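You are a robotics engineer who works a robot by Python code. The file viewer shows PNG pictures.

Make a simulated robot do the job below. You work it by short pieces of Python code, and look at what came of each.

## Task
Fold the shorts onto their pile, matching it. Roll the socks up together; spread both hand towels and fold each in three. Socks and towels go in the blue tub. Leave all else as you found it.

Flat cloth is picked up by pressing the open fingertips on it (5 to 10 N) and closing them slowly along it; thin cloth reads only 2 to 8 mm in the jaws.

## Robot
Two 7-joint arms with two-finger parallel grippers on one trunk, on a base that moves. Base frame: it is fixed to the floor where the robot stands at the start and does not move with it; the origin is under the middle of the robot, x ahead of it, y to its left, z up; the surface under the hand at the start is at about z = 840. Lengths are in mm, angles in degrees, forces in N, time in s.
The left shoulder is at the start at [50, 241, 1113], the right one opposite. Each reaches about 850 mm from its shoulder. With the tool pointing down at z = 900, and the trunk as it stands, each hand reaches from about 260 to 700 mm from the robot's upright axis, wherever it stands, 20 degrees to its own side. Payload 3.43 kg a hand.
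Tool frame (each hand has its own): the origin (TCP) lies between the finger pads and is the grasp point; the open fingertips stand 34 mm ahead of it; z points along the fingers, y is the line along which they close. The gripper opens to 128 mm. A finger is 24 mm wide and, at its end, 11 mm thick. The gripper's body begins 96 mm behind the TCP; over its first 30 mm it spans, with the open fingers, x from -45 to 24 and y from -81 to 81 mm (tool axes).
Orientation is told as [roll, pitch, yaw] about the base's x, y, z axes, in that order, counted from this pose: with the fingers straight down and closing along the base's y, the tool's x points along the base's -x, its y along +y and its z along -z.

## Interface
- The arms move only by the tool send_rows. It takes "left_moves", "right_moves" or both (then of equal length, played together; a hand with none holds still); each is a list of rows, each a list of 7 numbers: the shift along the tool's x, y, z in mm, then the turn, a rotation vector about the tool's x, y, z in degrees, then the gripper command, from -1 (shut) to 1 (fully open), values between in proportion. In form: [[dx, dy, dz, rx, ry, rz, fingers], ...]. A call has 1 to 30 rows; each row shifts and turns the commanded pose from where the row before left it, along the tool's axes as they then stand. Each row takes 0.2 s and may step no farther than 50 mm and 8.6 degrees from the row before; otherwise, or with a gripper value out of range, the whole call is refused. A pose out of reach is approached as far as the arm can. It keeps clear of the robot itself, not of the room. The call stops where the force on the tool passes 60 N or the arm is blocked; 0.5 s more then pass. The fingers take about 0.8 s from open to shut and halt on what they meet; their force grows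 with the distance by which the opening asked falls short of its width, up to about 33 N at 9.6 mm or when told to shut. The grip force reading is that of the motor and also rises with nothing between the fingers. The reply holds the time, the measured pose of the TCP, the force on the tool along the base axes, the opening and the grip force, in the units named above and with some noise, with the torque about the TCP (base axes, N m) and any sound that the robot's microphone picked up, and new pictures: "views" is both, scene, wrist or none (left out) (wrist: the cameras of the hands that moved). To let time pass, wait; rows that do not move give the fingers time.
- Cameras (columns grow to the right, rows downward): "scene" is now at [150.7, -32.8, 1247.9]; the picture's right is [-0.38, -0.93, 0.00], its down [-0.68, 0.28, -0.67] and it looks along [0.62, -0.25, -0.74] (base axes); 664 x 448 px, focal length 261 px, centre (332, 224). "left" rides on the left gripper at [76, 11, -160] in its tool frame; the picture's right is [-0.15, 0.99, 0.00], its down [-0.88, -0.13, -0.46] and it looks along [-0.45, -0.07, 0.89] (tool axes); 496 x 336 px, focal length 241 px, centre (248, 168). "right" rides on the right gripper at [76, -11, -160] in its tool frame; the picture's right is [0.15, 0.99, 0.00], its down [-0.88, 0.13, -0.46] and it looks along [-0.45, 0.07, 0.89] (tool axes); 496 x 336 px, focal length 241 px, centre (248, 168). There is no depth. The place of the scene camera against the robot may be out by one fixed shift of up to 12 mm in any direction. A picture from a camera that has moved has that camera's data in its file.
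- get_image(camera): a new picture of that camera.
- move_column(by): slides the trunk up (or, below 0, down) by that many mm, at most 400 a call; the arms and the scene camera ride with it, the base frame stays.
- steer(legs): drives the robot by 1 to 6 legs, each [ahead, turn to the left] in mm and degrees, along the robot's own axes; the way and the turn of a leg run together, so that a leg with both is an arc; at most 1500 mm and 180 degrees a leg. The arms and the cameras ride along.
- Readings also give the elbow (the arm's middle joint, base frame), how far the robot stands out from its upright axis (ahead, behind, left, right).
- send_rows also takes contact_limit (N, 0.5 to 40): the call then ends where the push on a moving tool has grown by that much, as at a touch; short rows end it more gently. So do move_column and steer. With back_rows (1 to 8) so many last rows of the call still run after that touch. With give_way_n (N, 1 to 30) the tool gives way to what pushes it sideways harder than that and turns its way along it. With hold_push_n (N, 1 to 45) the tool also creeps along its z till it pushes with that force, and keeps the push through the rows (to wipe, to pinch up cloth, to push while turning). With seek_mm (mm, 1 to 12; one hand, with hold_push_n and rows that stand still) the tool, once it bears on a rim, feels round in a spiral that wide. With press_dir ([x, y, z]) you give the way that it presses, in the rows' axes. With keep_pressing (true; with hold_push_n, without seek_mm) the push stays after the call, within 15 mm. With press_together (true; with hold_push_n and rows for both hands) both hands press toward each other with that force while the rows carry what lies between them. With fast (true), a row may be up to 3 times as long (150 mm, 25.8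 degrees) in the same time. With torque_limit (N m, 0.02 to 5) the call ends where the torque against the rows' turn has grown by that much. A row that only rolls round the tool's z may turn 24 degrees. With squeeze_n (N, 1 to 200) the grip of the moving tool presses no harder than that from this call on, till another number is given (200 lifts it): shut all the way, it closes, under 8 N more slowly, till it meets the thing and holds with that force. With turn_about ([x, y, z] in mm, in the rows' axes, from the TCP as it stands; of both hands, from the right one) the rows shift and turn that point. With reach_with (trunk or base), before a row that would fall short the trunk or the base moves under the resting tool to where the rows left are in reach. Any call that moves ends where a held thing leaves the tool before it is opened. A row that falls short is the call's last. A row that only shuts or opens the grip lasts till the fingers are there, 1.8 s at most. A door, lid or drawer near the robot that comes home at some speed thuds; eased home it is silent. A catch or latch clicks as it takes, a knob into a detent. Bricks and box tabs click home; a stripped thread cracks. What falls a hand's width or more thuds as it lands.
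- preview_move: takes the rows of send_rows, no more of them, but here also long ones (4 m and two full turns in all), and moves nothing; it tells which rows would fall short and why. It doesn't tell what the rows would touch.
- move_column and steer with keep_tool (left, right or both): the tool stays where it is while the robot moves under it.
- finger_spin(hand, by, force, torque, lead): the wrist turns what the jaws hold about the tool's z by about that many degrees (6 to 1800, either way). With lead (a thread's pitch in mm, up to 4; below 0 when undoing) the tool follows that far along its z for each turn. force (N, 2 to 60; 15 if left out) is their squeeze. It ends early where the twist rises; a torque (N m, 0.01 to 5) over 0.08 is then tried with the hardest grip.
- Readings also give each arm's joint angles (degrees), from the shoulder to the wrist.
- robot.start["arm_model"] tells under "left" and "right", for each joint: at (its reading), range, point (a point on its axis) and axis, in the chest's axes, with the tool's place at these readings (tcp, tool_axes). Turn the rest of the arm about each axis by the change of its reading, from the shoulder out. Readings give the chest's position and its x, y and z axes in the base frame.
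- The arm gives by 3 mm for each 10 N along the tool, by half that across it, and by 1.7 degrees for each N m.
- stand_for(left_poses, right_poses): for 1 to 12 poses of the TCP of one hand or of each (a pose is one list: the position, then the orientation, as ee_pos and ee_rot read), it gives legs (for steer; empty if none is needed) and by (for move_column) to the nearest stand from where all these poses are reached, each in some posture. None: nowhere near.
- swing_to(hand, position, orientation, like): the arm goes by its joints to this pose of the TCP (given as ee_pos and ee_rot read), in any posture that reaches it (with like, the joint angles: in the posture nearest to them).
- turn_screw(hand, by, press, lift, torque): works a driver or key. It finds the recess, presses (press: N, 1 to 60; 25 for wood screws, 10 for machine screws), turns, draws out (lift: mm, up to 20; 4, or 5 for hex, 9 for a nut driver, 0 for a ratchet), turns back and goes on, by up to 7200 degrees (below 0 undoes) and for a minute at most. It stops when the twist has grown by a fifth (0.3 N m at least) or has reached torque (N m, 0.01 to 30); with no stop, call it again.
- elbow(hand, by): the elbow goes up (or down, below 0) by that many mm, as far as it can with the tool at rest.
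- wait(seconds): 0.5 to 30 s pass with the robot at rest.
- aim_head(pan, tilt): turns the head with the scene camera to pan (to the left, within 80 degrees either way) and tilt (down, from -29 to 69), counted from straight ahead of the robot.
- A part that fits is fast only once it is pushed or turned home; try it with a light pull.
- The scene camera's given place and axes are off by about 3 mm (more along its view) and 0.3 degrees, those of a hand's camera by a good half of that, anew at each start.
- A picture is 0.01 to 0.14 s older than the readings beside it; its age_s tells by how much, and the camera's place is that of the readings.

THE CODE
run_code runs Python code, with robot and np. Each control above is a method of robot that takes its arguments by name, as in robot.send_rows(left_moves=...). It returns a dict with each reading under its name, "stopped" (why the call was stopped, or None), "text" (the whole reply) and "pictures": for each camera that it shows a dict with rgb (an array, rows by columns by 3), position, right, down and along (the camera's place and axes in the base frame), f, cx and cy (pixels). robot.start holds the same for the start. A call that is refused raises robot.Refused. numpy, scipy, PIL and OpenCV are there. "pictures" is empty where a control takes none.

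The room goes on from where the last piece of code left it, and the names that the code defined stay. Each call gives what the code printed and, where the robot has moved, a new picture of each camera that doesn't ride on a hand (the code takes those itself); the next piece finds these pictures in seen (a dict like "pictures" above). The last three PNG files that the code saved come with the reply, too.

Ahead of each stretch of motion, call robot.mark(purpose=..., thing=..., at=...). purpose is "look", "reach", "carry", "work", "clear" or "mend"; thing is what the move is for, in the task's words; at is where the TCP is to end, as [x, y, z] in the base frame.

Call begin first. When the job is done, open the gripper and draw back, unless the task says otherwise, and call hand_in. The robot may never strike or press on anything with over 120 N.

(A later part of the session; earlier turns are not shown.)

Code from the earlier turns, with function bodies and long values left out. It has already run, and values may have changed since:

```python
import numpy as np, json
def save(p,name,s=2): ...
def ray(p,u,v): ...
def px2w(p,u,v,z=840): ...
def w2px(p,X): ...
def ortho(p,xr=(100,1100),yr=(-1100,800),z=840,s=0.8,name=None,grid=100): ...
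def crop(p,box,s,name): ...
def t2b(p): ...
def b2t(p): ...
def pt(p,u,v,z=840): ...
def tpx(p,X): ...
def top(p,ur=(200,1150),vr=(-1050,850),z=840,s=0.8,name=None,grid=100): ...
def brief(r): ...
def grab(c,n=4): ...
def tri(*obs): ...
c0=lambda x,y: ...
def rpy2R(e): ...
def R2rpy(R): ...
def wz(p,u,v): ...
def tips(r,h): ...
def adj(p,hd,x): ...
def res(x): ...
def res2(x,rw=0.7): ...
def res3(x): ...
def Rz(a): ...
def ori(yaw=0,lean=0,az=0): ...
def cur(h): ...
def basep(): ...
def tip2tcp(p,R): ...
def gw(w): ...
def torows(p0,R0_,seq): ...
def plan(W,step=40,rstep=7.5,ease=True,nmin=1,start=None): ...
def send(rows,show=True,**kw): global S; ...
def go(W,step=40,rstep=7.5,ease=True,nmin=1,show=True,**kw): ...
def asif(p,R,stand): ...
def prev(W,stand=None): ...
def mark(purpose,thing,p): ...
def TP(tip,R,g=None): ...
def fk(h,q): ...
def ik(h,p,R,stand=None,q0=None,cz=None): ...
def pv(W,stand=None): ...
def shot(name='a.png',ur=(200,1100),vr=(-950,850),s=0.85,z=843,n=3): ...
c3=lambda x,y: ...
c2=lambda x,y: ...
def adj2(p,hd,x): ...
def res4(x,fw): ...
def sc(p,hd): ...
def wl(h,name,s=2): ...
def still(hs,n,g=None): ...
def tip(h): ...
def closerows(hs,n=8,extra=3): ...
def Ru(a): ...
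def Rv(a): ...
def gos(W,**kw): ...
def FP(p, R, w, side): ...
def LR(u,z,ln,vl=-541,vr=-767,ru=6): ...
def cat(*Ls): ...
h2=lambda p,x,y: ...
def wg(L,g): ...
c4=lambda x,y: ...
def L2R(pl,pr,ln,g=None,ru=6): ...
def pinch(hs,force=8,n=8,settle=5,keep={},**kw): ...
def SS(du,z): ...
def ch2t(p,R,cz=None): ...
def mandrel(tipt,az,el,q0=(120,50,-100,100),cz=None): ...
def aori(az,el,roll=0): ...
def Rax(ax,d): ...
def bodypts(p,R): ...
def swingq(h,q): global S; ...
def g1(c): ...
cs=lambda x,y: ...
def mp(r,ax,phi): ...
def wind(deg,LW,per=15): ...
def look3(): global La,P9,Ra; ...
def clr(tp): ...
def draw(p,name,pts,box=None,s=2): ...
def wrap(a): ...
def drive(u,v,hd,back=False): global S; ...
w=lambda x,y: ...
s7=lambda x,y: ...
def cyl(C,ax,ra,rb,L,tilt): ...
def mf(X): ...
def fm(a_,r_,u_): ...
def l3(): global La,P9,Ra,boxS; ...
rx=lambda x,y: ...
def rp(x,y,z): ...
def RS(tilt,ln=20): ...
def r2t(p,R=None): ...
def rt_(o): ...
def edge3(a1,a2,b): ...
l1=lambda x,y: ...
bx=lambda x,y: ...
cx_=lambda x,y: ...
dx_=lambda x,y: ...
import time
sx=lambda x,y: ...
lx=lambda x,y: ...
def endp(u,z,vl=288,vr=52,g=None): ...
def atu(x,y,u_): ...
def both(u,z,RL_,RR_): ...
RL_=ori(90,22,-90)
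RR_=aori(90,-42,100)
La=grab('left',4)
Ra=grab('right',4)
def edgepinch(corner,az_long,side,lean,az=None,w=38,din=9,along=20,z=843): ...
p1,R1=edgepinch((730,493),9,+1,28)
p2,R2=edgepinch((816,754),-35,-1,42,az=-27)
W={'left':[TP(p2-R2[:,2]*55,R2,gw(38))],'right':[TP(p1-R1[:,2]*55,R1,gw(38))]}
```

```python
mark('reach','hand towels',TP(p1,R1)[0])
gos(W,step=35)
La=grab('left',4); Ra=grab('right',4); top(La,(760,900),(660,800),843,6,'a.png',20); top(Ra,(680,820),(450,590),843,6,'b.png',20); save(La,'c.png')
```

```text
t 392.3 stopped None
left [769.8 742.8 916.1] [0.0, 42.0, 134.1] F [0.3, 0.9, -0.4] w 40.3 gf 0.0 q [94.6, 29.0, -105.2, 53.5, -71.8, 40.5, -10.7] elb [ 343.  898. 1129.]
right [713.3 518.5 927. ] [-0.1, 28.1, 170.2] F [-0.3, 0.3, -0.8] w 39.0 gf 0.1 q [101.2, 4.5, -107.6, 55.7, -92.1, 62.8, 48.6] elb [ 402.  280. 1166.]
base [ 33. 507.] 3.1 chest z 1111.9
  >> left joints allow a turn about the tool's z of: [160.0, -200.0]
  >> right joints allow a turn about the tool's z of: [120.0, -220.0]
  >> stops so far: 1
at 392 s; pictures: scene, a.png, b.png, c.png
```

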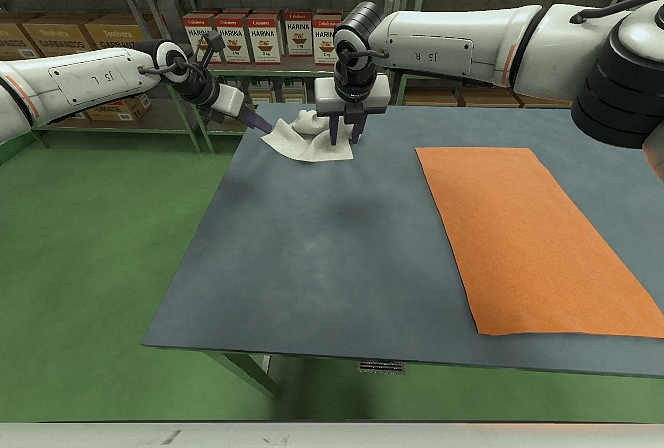

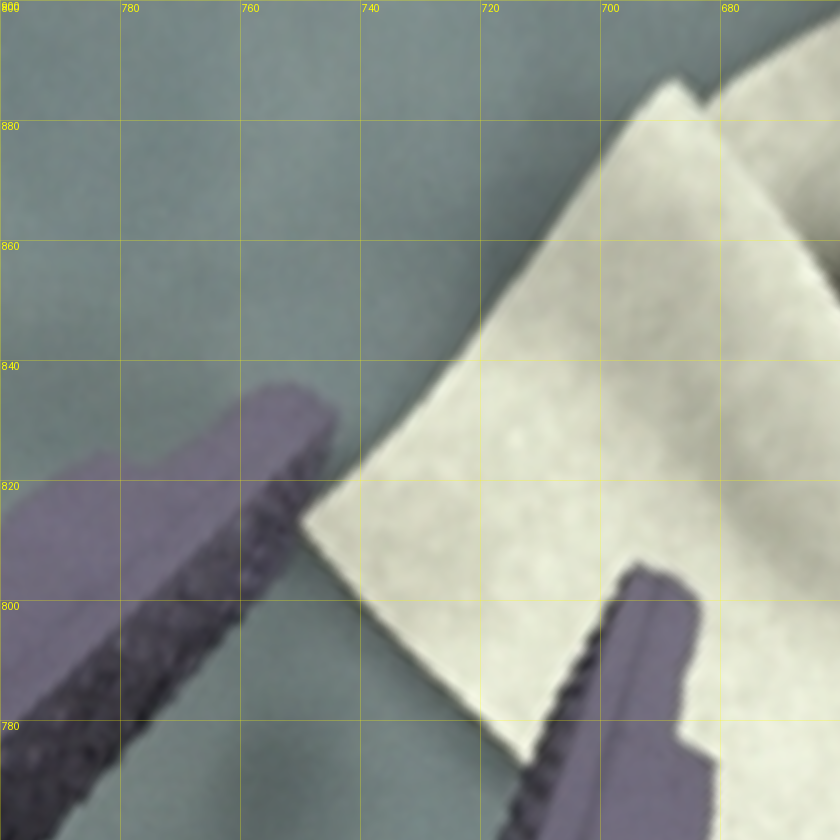

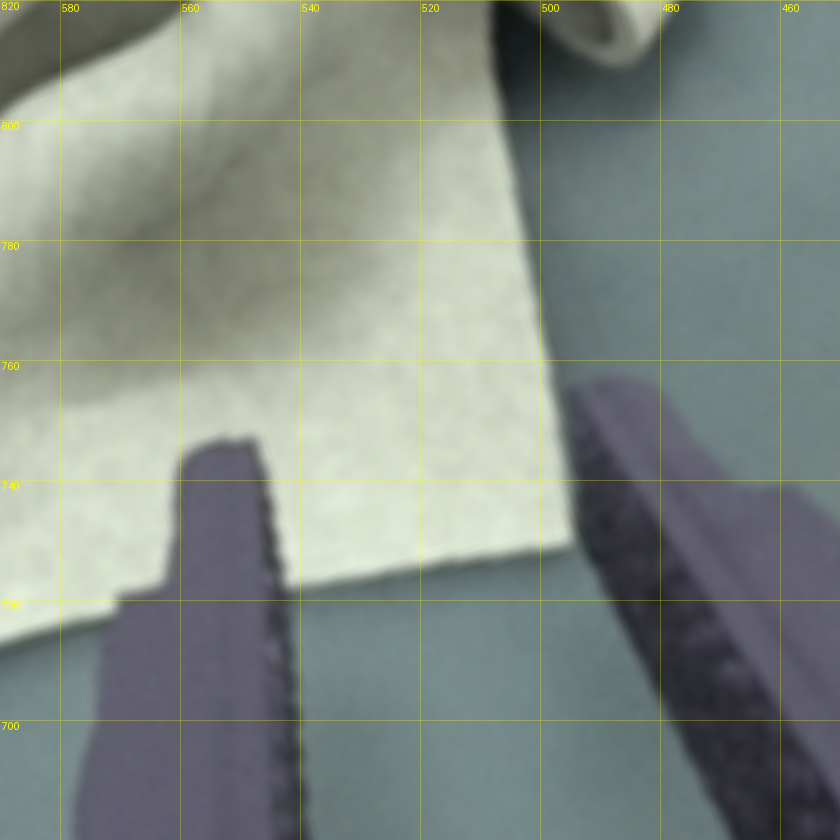

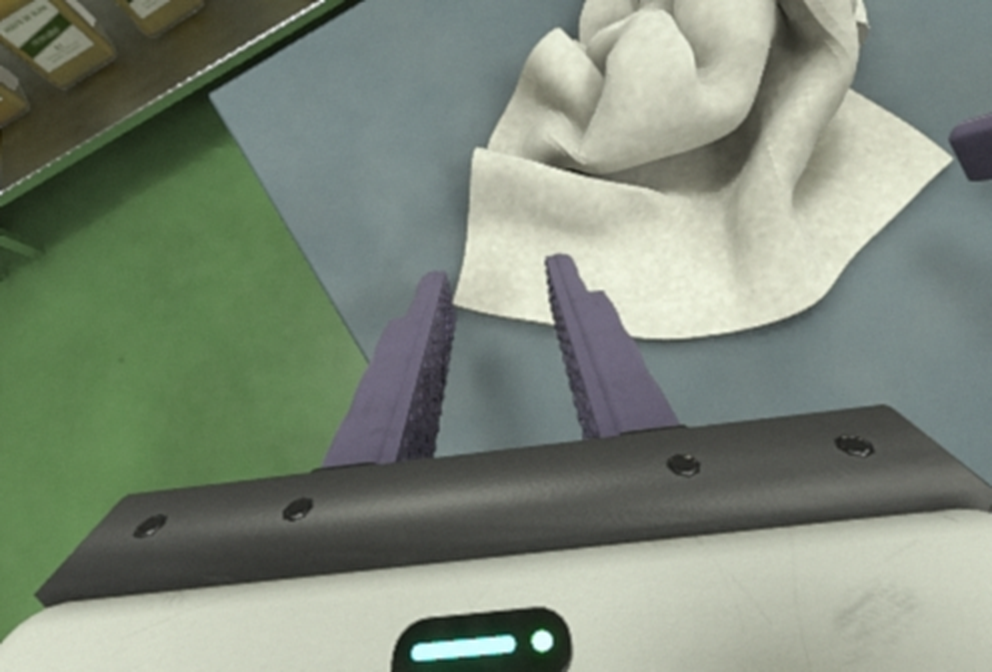

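```python
p1,R1=edgepinch((729,495),10,+1,28,along=17); p2,R2=edgepinch((813,750),-46,-1,42,az=-31,along=17)
W={'left':[TP(p2-R2[:,2]*18+[0,0,3],R2,gw(38)),TP(p2+[0,0,4],R2,gw(38))],'right':[TP(p1-R1[:,2]*18+[0,0,3],R1,gw(38)),TP(p1+[0,0,4],R1,gw(38))]}
print(ik('left',TP(p2,R2)[0],R2))
gos(W,step=20,show=False)
pinch(['left','right'],force=7,n=7,settle=4,keep={'left':1,'right':-1})
La=grab('left',2); Ra=grab('right',2); crop(La,(170,50,330,200),5,'a.png'); crop(Ra,(170,50,330,200),5,'b.png')
```

```text
(array([ 87.,  20., -99.,  36., -66.,  43., -27.]), 0.0, array([347., 329., -20.]))
pressed [('left', array([816.4, 711.8, 852. ]), [-0.8, -0.1, 4.6]), ('right', array([753.4, 527.7, 850.2]), [-2.2, -0.2, 6.7])]
t 397.8 stopped None
left [793.2 708.  876.5] [-0.5, 42.8, 130.0] F [3.2, 2.7, 7.9] w 3.9 gf 30.2 q [86.9, 18.9, -99.8, 37.6, -67.3, 40.6, -23.9] elb [ 365.  848. 1092.]
right [736.5 540.5 880. ] [0.4, 28.3, 171.1] F [0.6, -2.7, 7.7] w 3.4 gf 28.4 q [93.4, -4.6, -107.6, 38.3, -92.2, 59.4, 40.7] elb [ 401.  329. 1124.]
base [ 33. 507.] 3.1 chest z 1111.9
  >> left joints allow a turn about the tool's z of: [150.0, -210.0]
  >> right joints allow a turn about the tool's z of: [130.0, -210.0]
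  >> stops so far: 1
[array([813.1, 696.3, 851.6]), array([752.4, 543. , 850.1])]
at 398 s; pictures: scene, a.png, b.png
```

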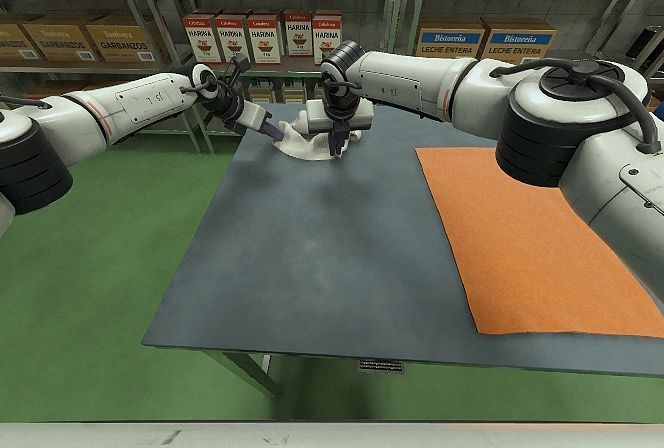

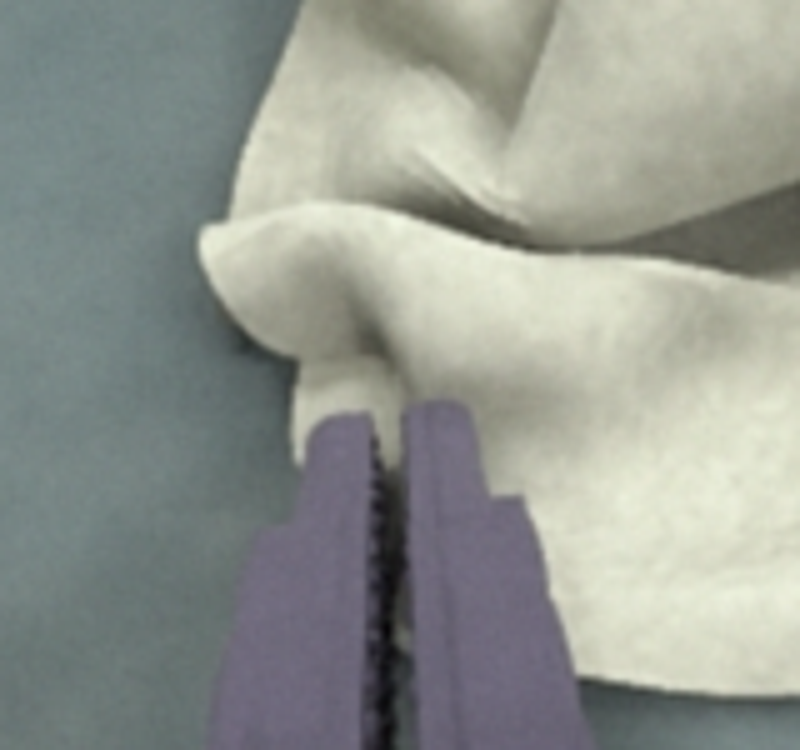

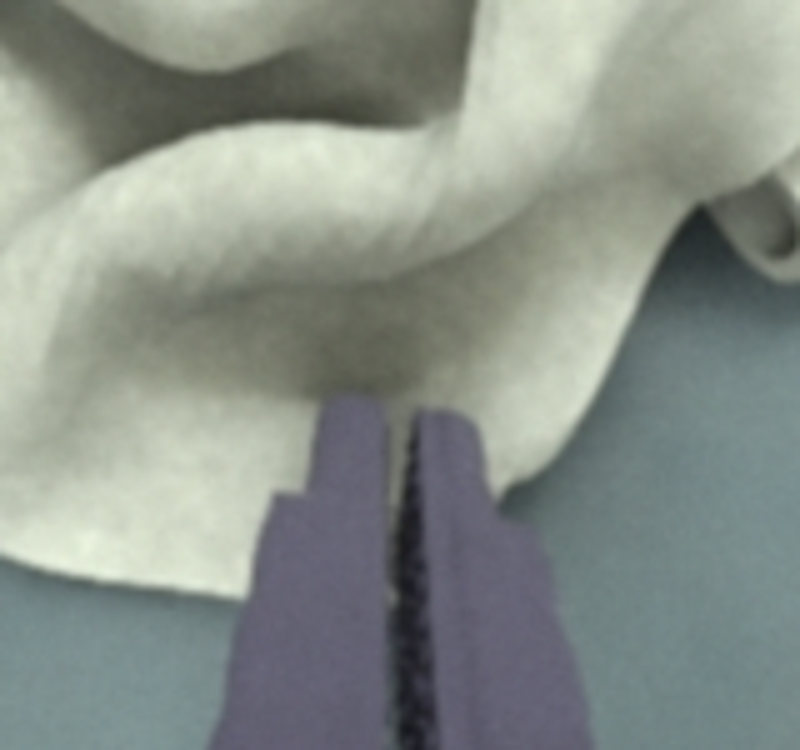

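```python
vc=535
def sym(u,z,half,az,el,vc_=None,g=None,roll=0):
    c_=vc if vc_ is None else vc_
    return {'left':TP((u,c_+half,z),aori(-az,el,roll),g),'right':TP((u,c_-half,z),aori(az,el,-roll),g)}
W=cat({'left':TP((808,696,885),aori(-29,-47,0),-1),'right':TP((755,538,885),aori(11,-58,0),-1)},
      {'left':TP((800,670,1080),aori(-24,-35,0)),'right':TP((785,480,1080),aori(16,-38,0))},
      sym(835,1362,99,18,-10))
mark('work','hand towels',W['left'][-1][0])
gos(W,step=38)
S=robot.aim_head(pan=0,tilt=28)
P9=g1('scene'); boxS=(220,0,430,300); crop(P9,boxS,4,'a.png')
```

```text
t 401.5 stopped None
left [ 810.2  642.4 1360.9] [1.4, 79.0, 144.6] F [1.4, 0.3, -2.1] w 3.9 gf 29.1 q [121.1, 9.1, -95.2, 31.1, -78.7, 37.2, 5.3] elb [ 334.  794. 1269.]
right [ 807.8  425.1 1360.2] [-0.9, 79.7, 178.7] F [1.3, 0.3, -1.4] w 3.1 gf 28.4 q [121.6, 17.0, -92.7, 46.2, -99.1, 39.3, 25.2] elb [ 358.  211. 1268.]
base [ 33. 507.] 3.1 chest z 1110.8
  >> left joints allow a turn about the tool's z of: [170.0, -170.0]
  >> right joints allow a turn about the tool's z of: [150.0, -190.0]
  >> stops so far: 1
at 403 s; pictures: scene, a.png
```

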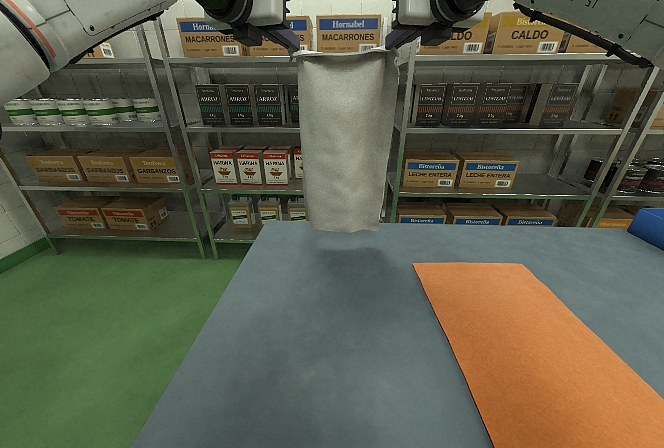

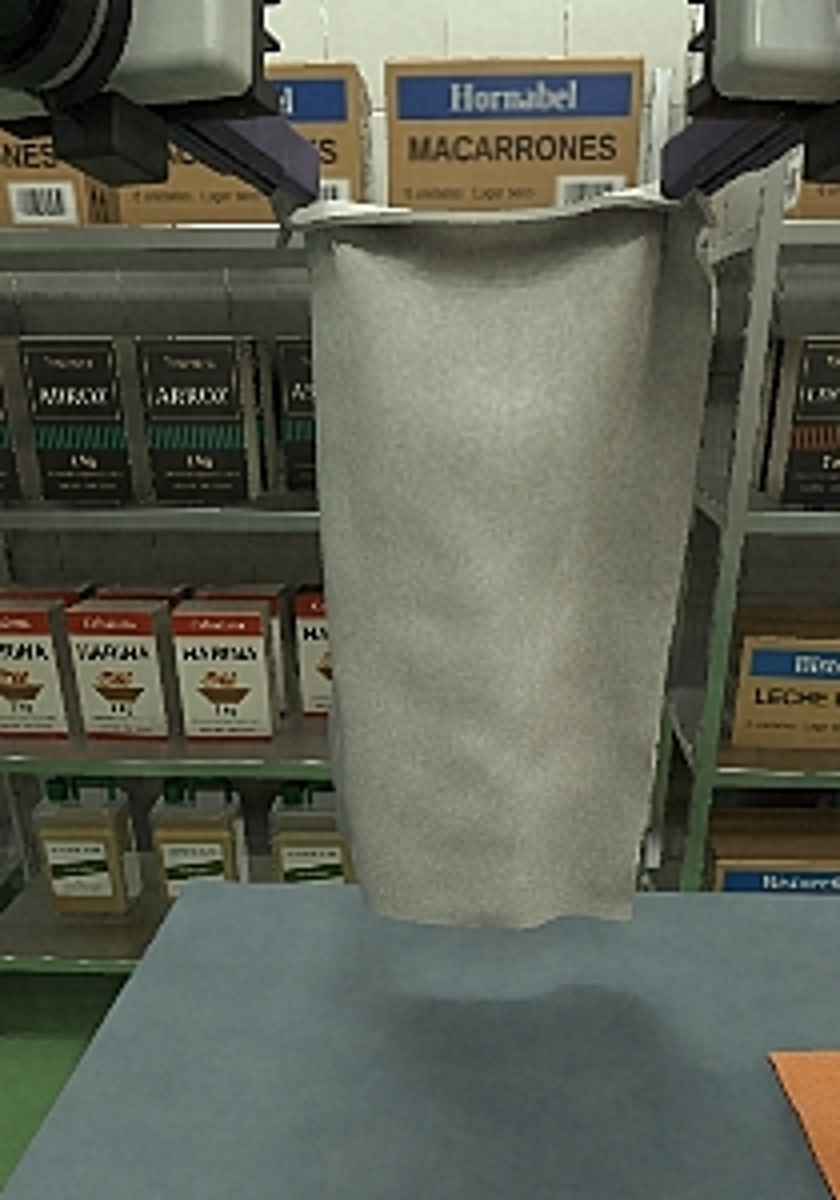

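```python
time.sleep(1.5)
P9=g1('scene'); crop(P9,boxS,4,'a.png'); La=g1('left'); save(La,'b.png'); Ra=g1('right'); save(Ra,'c.png')
for x,y in [(370,915),(630,918),(315,300),(715,300),(335,700),(660,700)]: print(atu(220+x/4,y/4,850))
```

```text
[850. 611. 903.]
[850. 421. 906.]
[ 850.  626. 1294.]
[ 850.  407. 1293.]
[ 850.  628. 1066.]
[ 850.  415. 1069.]
at 406 s; pictures: a.png, b.png, c.png
```

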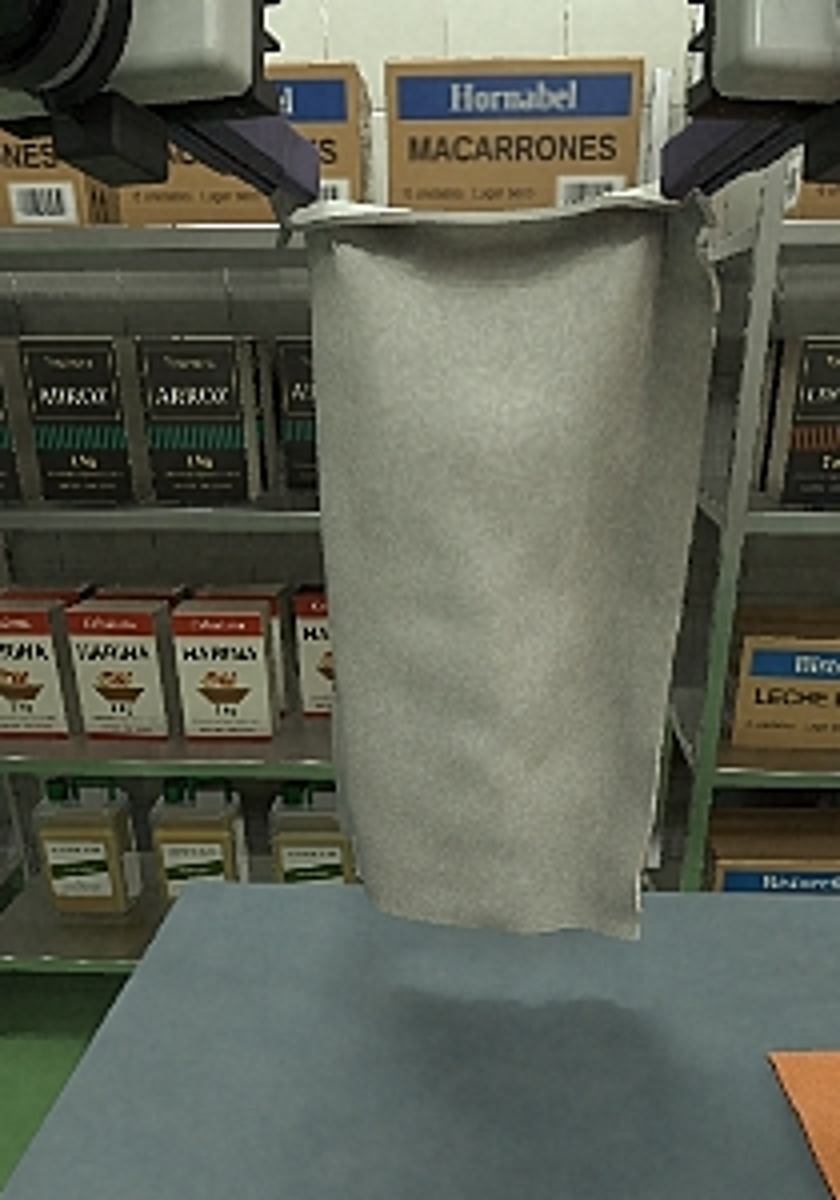

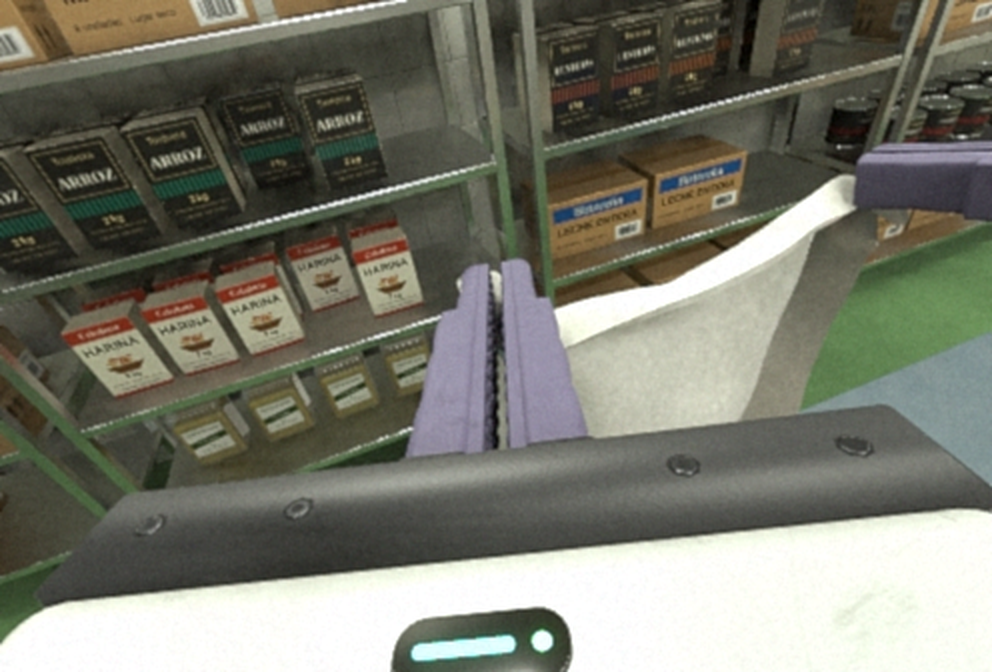

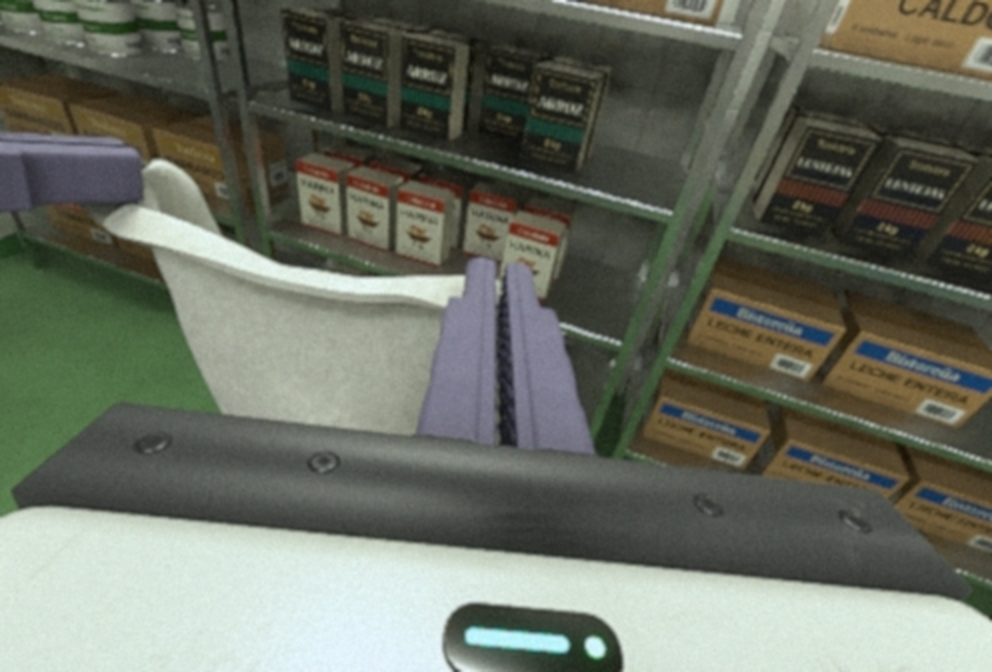

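```python
W={'left':[TP((815,636,1345),aori(18,-28,0),-1)],'right':[TP((815,434,1345),aori(30,-24,0),-1)]}
mark('work','hand towels',W['left'][-1][0])
gos(W,step=30,rstep=8.4)
time.sleep(1.0)
P9=g1('scene'); crop(P9,boxS,4,'a.png'); La=g1('left'); save(La,'b.png'); Ra=g1('right'); save(Ra,'c.png')
```

```text
NOT SENT: left hand would fall short: row 1 (row 1: the arm is stretched; short by 14.0 mm and 20.0 degrees; the last pose is in reach with the trunk moved by 100.0 mm; with reach_with the robot looks for a place from which the rows are in reach)
at 406 s; pictures: scene, a.png, b.png, c.png
```

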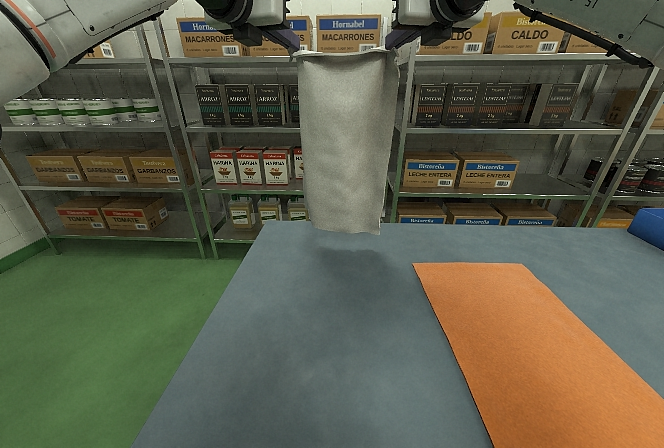

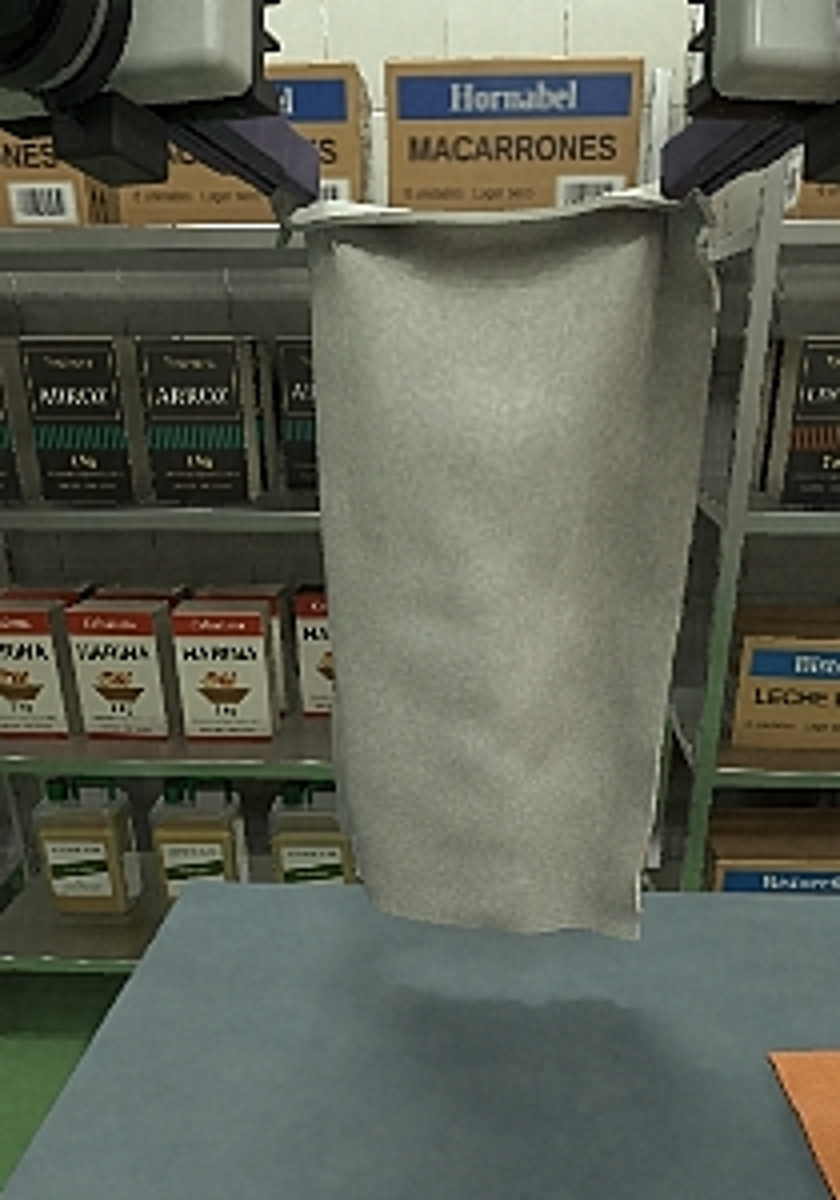

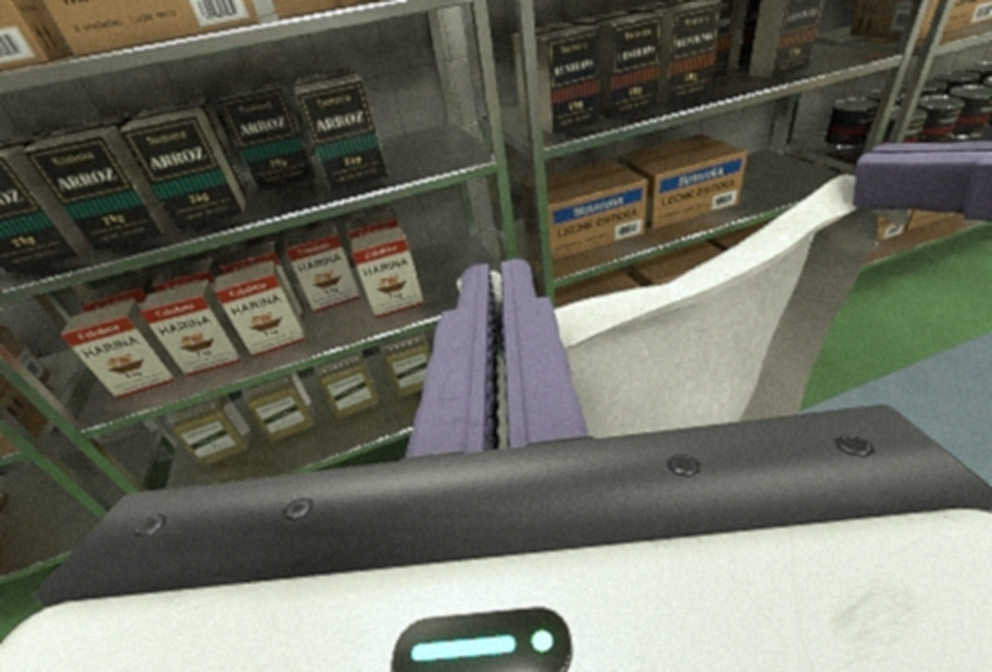

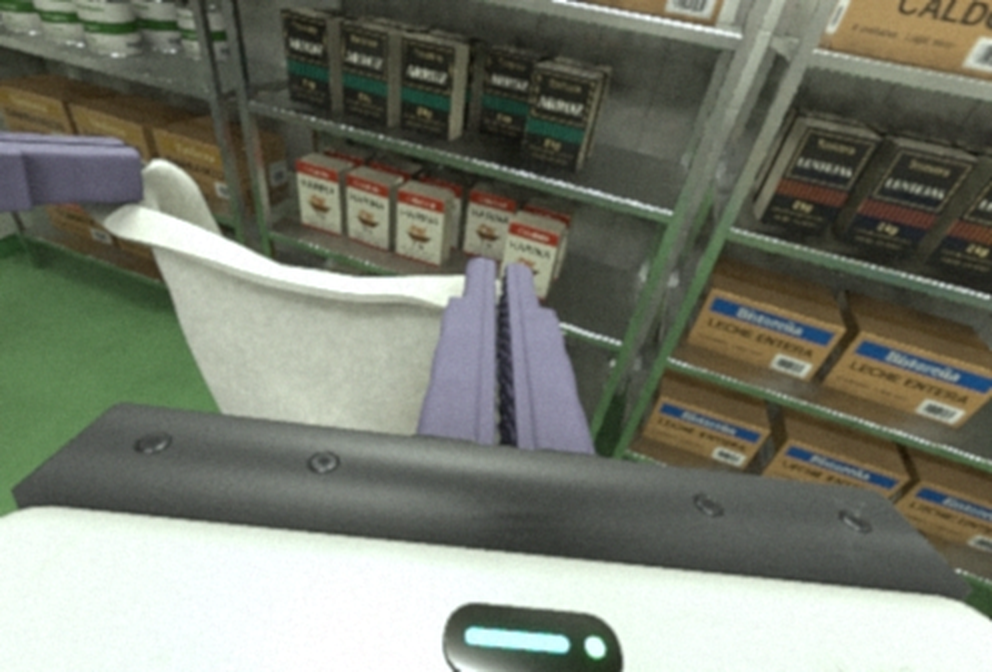

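```python
W={'left':[TP((785,662,1350),aori(30,-12,0),-1)],'right':[TP((785,460,1350),aori(38,-14,0),-1)]}
mark('work','hand towels',W['left'][-1][0])
gos(W,step=30,rstep=8.4)
time.sleep(1.0)
P9=g1('scene'); boxS=(200,0,420,310); crop(P9,boxS,4,'a.png'); La=g1('left'); save(La,'b.png'); Ra=g1('right'); save(Ra,'c.png')
```

```text
t 408.9 stopped None
left [ 756.2  645.9 1357.6] [1.6, 78.1, -167.1] F [2.6, 0.4, -3.2] w 3.9 gf 30.4 q [121.0, -15.8, -83.6, 16.4, -144.6, 73.3, 56.4] elb [ 326.  660. 1264.]
right [ 759.4  440.2 1359.1] [-0.9, 76.0, -161.7] F [3.2, -0.3, -0.4] w 3.1 gf 27.6 q [117.5, 23.3, -78.3, 49.0, -77.8, 47.4, -5.2] elb [ 360.  178. 1250.]
base [ 33. 507.] 3.1 chest z 1111.2
  >> left joints allow a turn about the tool's z of: [50.0, 0.0]
  >> right joints allow a turn about the tool's z of: [180.0, -160.0]
  >> stops so far: 1
at 410 s; pictures: scene, a.png, b.png, c.png
```

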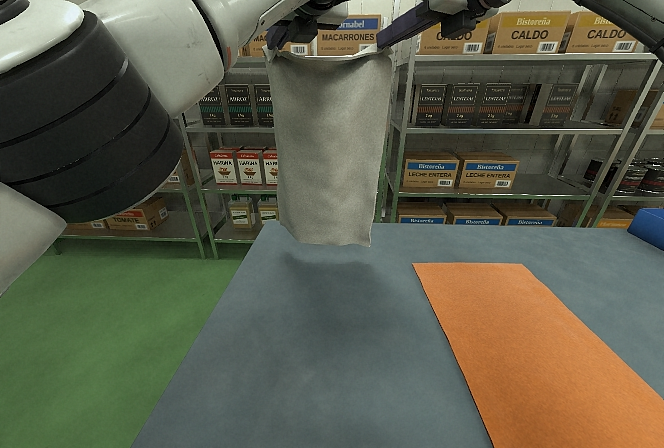

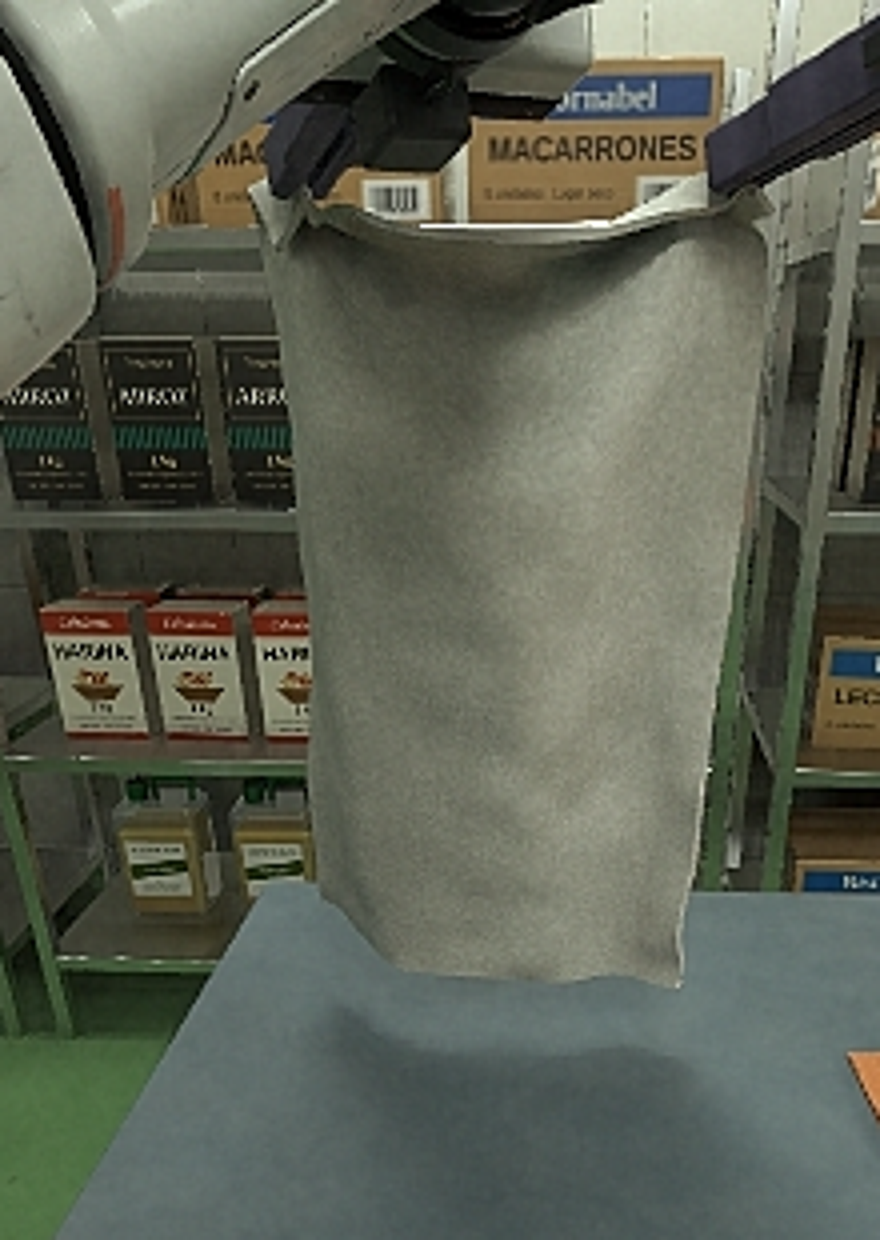

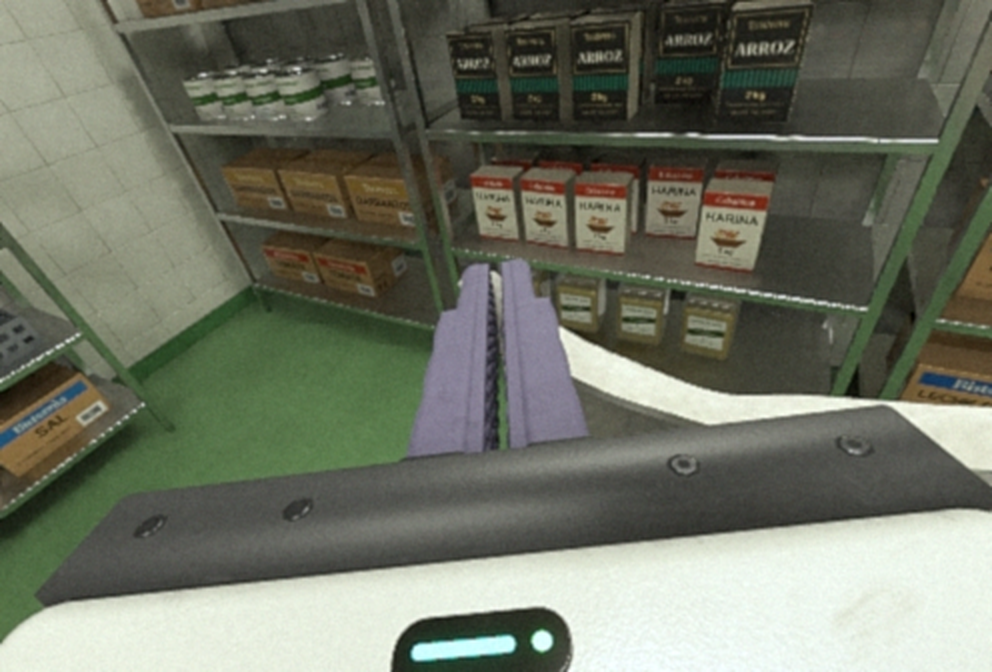

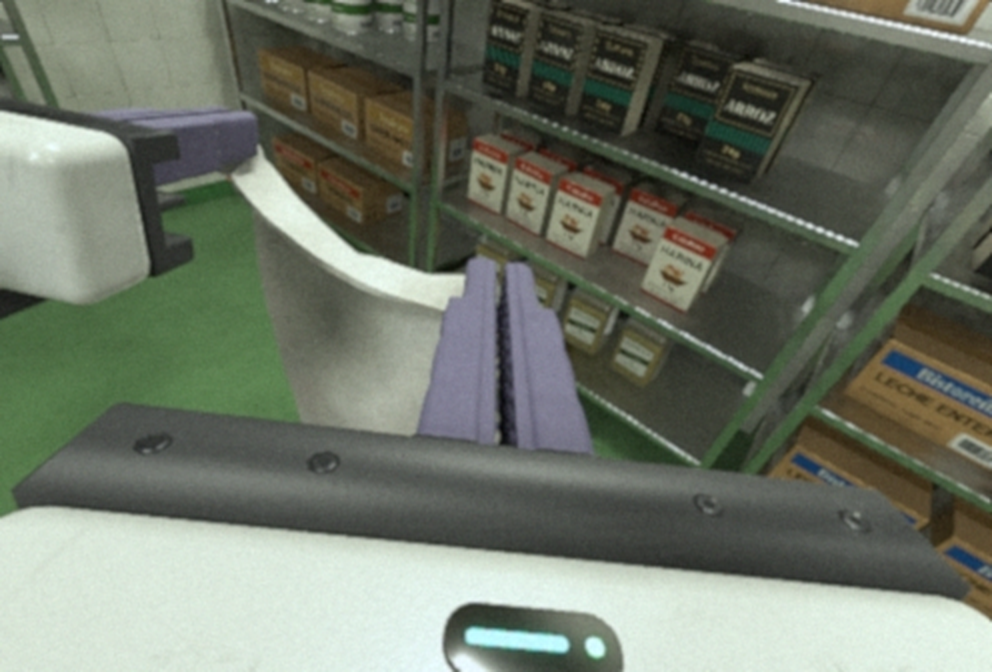

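```python
def two(pl,RL_,pr,RR_,g=None): return {'left':TP(pl,RL_,g),'right':TP(pr,RR_,g)}
RLe=Ru(-14)@aori(0,-88,0); RRe=Ru(14)@aori(0,-86,0)
W=cat(two((792,662,1305),aori(27,-13,0),(792,459,1305),aori(36,-15,0)),
      two((715,661,1255),aori(27,-28,0),(715,458,1255),aori(34,-30,0)),
      two((545,658,1070),aori(18,-55,0),(545,455,1070),aori(28,-55,0)),
      two((410,654,925),Ru(-9)@aori(5,-76,0),(410,451,925),Ru(9)@aori(8,-74,0)),
      two((338,652,856),RLe,(338,449,855),RRe))
mark('work','hand towels',W['left'][-1][0])
gos(W,step=34,rstep=7)
S=robot.aim_head(pan=0,tilt=50)
P9=shot('a.png',(250,900),(300,820),1.5,843,3)
```

```text
t 414.5 stopped None
left [335.9 663.  889.6] [14.0, 1.9, 161.7] F [2.7, -1.1, 0.4] w 3.9 gf 29.3 q [86.0, 56.6, -84.2, 137.3, -88.5, 79.3, 77.7] elb [ 244. 1008. 1101.]
right [334.7 440.4 887.8] [-13.8, 3.8, 160.2] F [0.5, 0.3, 0.4] w 2.9 gf 27.5 q [112.2, 40.1, -110.7, 139.2, -89.9, 60.5, 101.2] elb [ 339.   95. 1199.]
base [ 33. 507.] 3.1 chest z 1112.0
  >> left joints allow a turn about the tool's z of: [250.0, -90.0]
  >> right joints allow a turn about the tool's z of: [70.0, -270.0]
  >> stops so far: 1
at 416 s; pictures: scene, a.png
```

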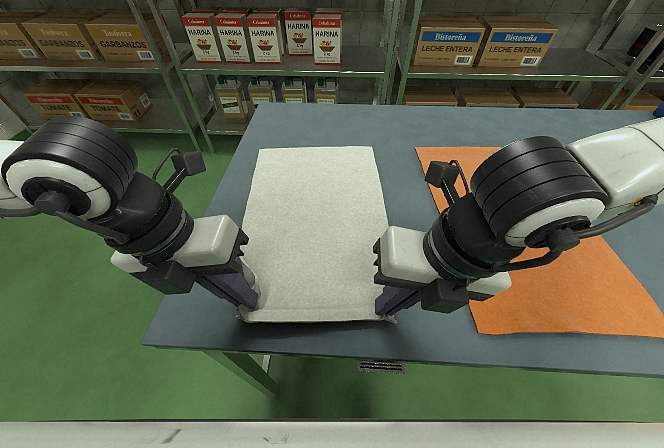

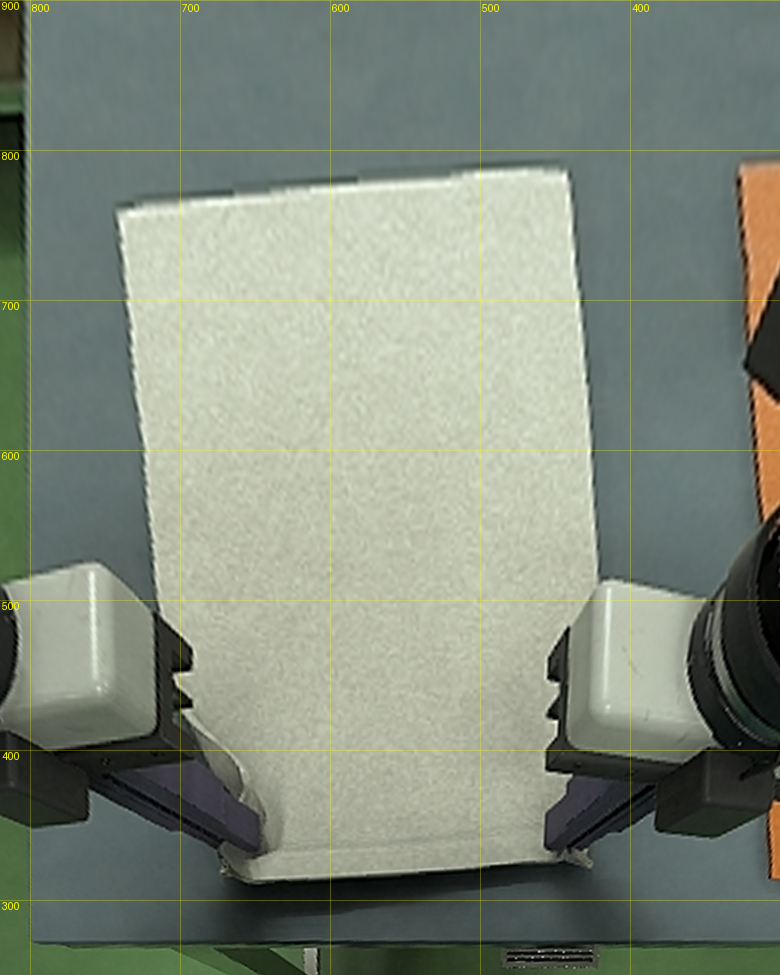

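```python
mark('clear','hand towels',(350,680,935))
pl,pr=tip('left'),tip('right')
gos(two(pl+[0,10,3],RLe,pr+[0,-10,3],RRe,gw(26)),step=4,ease=False,show=False)
def FR(az,lean=0,side=22):
    "orientations closing along the towel's long axis; lean>0: fingers point away from the robot"
    return Rz(az)@Rv(-lean)@Ru(-side)@ori(90),Rz(az)@Rv(-lean)@Ru(side)@ori(-90)
FL,FR_=FR(4.5)
W=cat(two(pl+[0,26,10],RLe,pr+[0,-26,10],RRe,gw(56)),
      two(pl+[5,36,40],Ru(-16)@Rz(-12)@aori(0,-89,0),pr+[5,-36,40],Ru(16)@Rz(12)@aori(0,-89,0),gw(56)),
      two((350,690,905),FL,(366,425,905),FR_,gw(38)))
gos(W,step=14,rstep=8.2)
P9=shot('a.png',(250,900),(300,820),1.5,843,3); La=grab('left',3); Ra=grab('right',3); top(La,(280,460),(560,760),843,4,'b.png',20); top(Ra,(280,460),(360,560),843,4,'c.png',20)
```

```text
Traceback (most recent call last):
  File "code146", line 4, in <module>
    gos(two(pl+[0,10,3],RLe,pr+[0,-10,3],RRe,gw(26)),step=4,ease=False,show=False)
    ~~~^^^^^^^^^^^^^^^^^^^^^^^^^^^^^^^^^^^^^^^^^^^^^^^^^^^^^^^^^^^^^^^^^^^^^^^^^^^
  File "code25", line 3, in gos
    t=pv(W)
  File "code14", line 5, in pv
    seq=[(*(asif(p,R,stand) if stand is not None else (np.asarray(p,float),R)),GR[h]) for p,R,*_ in W[h]]
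                                                                                          ^^^^^^
TypeError: cannot unpack non-iterable float object
at 416 s; pictures: none, as the robot has not moved
```

```python
def FR(az,lean=0,side=22):
    "orientations closing along the towel's long axis; lean>0: fingers point away from the robot"
    return Rz(az)@Rv(-lean)@Ru(-side)@ori(90),Rz(az)@Rv(-lean)@Ru(side)@ori(-90)
FL,FR_=FR(4.5)
W=cat(two(pl+[0,26,10],RLe,pr+[0,-26,10],RRe,gw(56)),
      two(pl+[5,36,40],Ru(-16)@Rz(-12)@aori(0,-89,0),pr+[5,-36,40],Ru(16)@Rz(12)@aori(0,-89,0),gw(56)),
      two((350,690,905),FL,(366,425,905),FR_,gw(38)))
print(pv(W))
if 'every row' in pv(W):
    gos(cat(two(pl+[0,10,3],RLe,pr+[0,-10,3],RRe,gw(26))),step=4,ease=False,show=False)
    gos(W,step=14,rstep=8.2)
P9=shot('a.png',(250,900),(300,820),1.5,843,3); La=grab('left',3); Ra=grab('right',3); top(La,(280,460),(560,760),843,4,'b.png',20); top(Ra,(280,460),(360,560),843,4,'c.png',20)
```

```text
every row is in reach
t 420.2 stopped None
left [349.4 702.8 936.3] [0.1, 22.0, 75.8] F [1.1, 0.1, 1.6] w 38.0 gf 0.2 q [83.9, 69.3, -73.2, 133.3, -74.8, 79.5, -24.3] elb [ 182. 1040. 1103.]
right [367.  412.  936.8] [-0.1, 22.5, -104.7] F [-0.8, -0.2, 0.1] w 39.0 gf 0.1 q [107.4, 56.0, -99.3, 131.7, -72.5, 66.0, -18.0] elb [ 292.   33. 1165.]
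base [ 33. 507.] 3.1 chest z 1111.0
  >> left joints allow a turn about the tool's z of: [150.0, -190.0]
  >> right joints allow a turn about the tool's z of: [210.0, -150.0]
  >> stops so far: 1
at 420 s; pictures: scene, a.png, b.png, c.png
```

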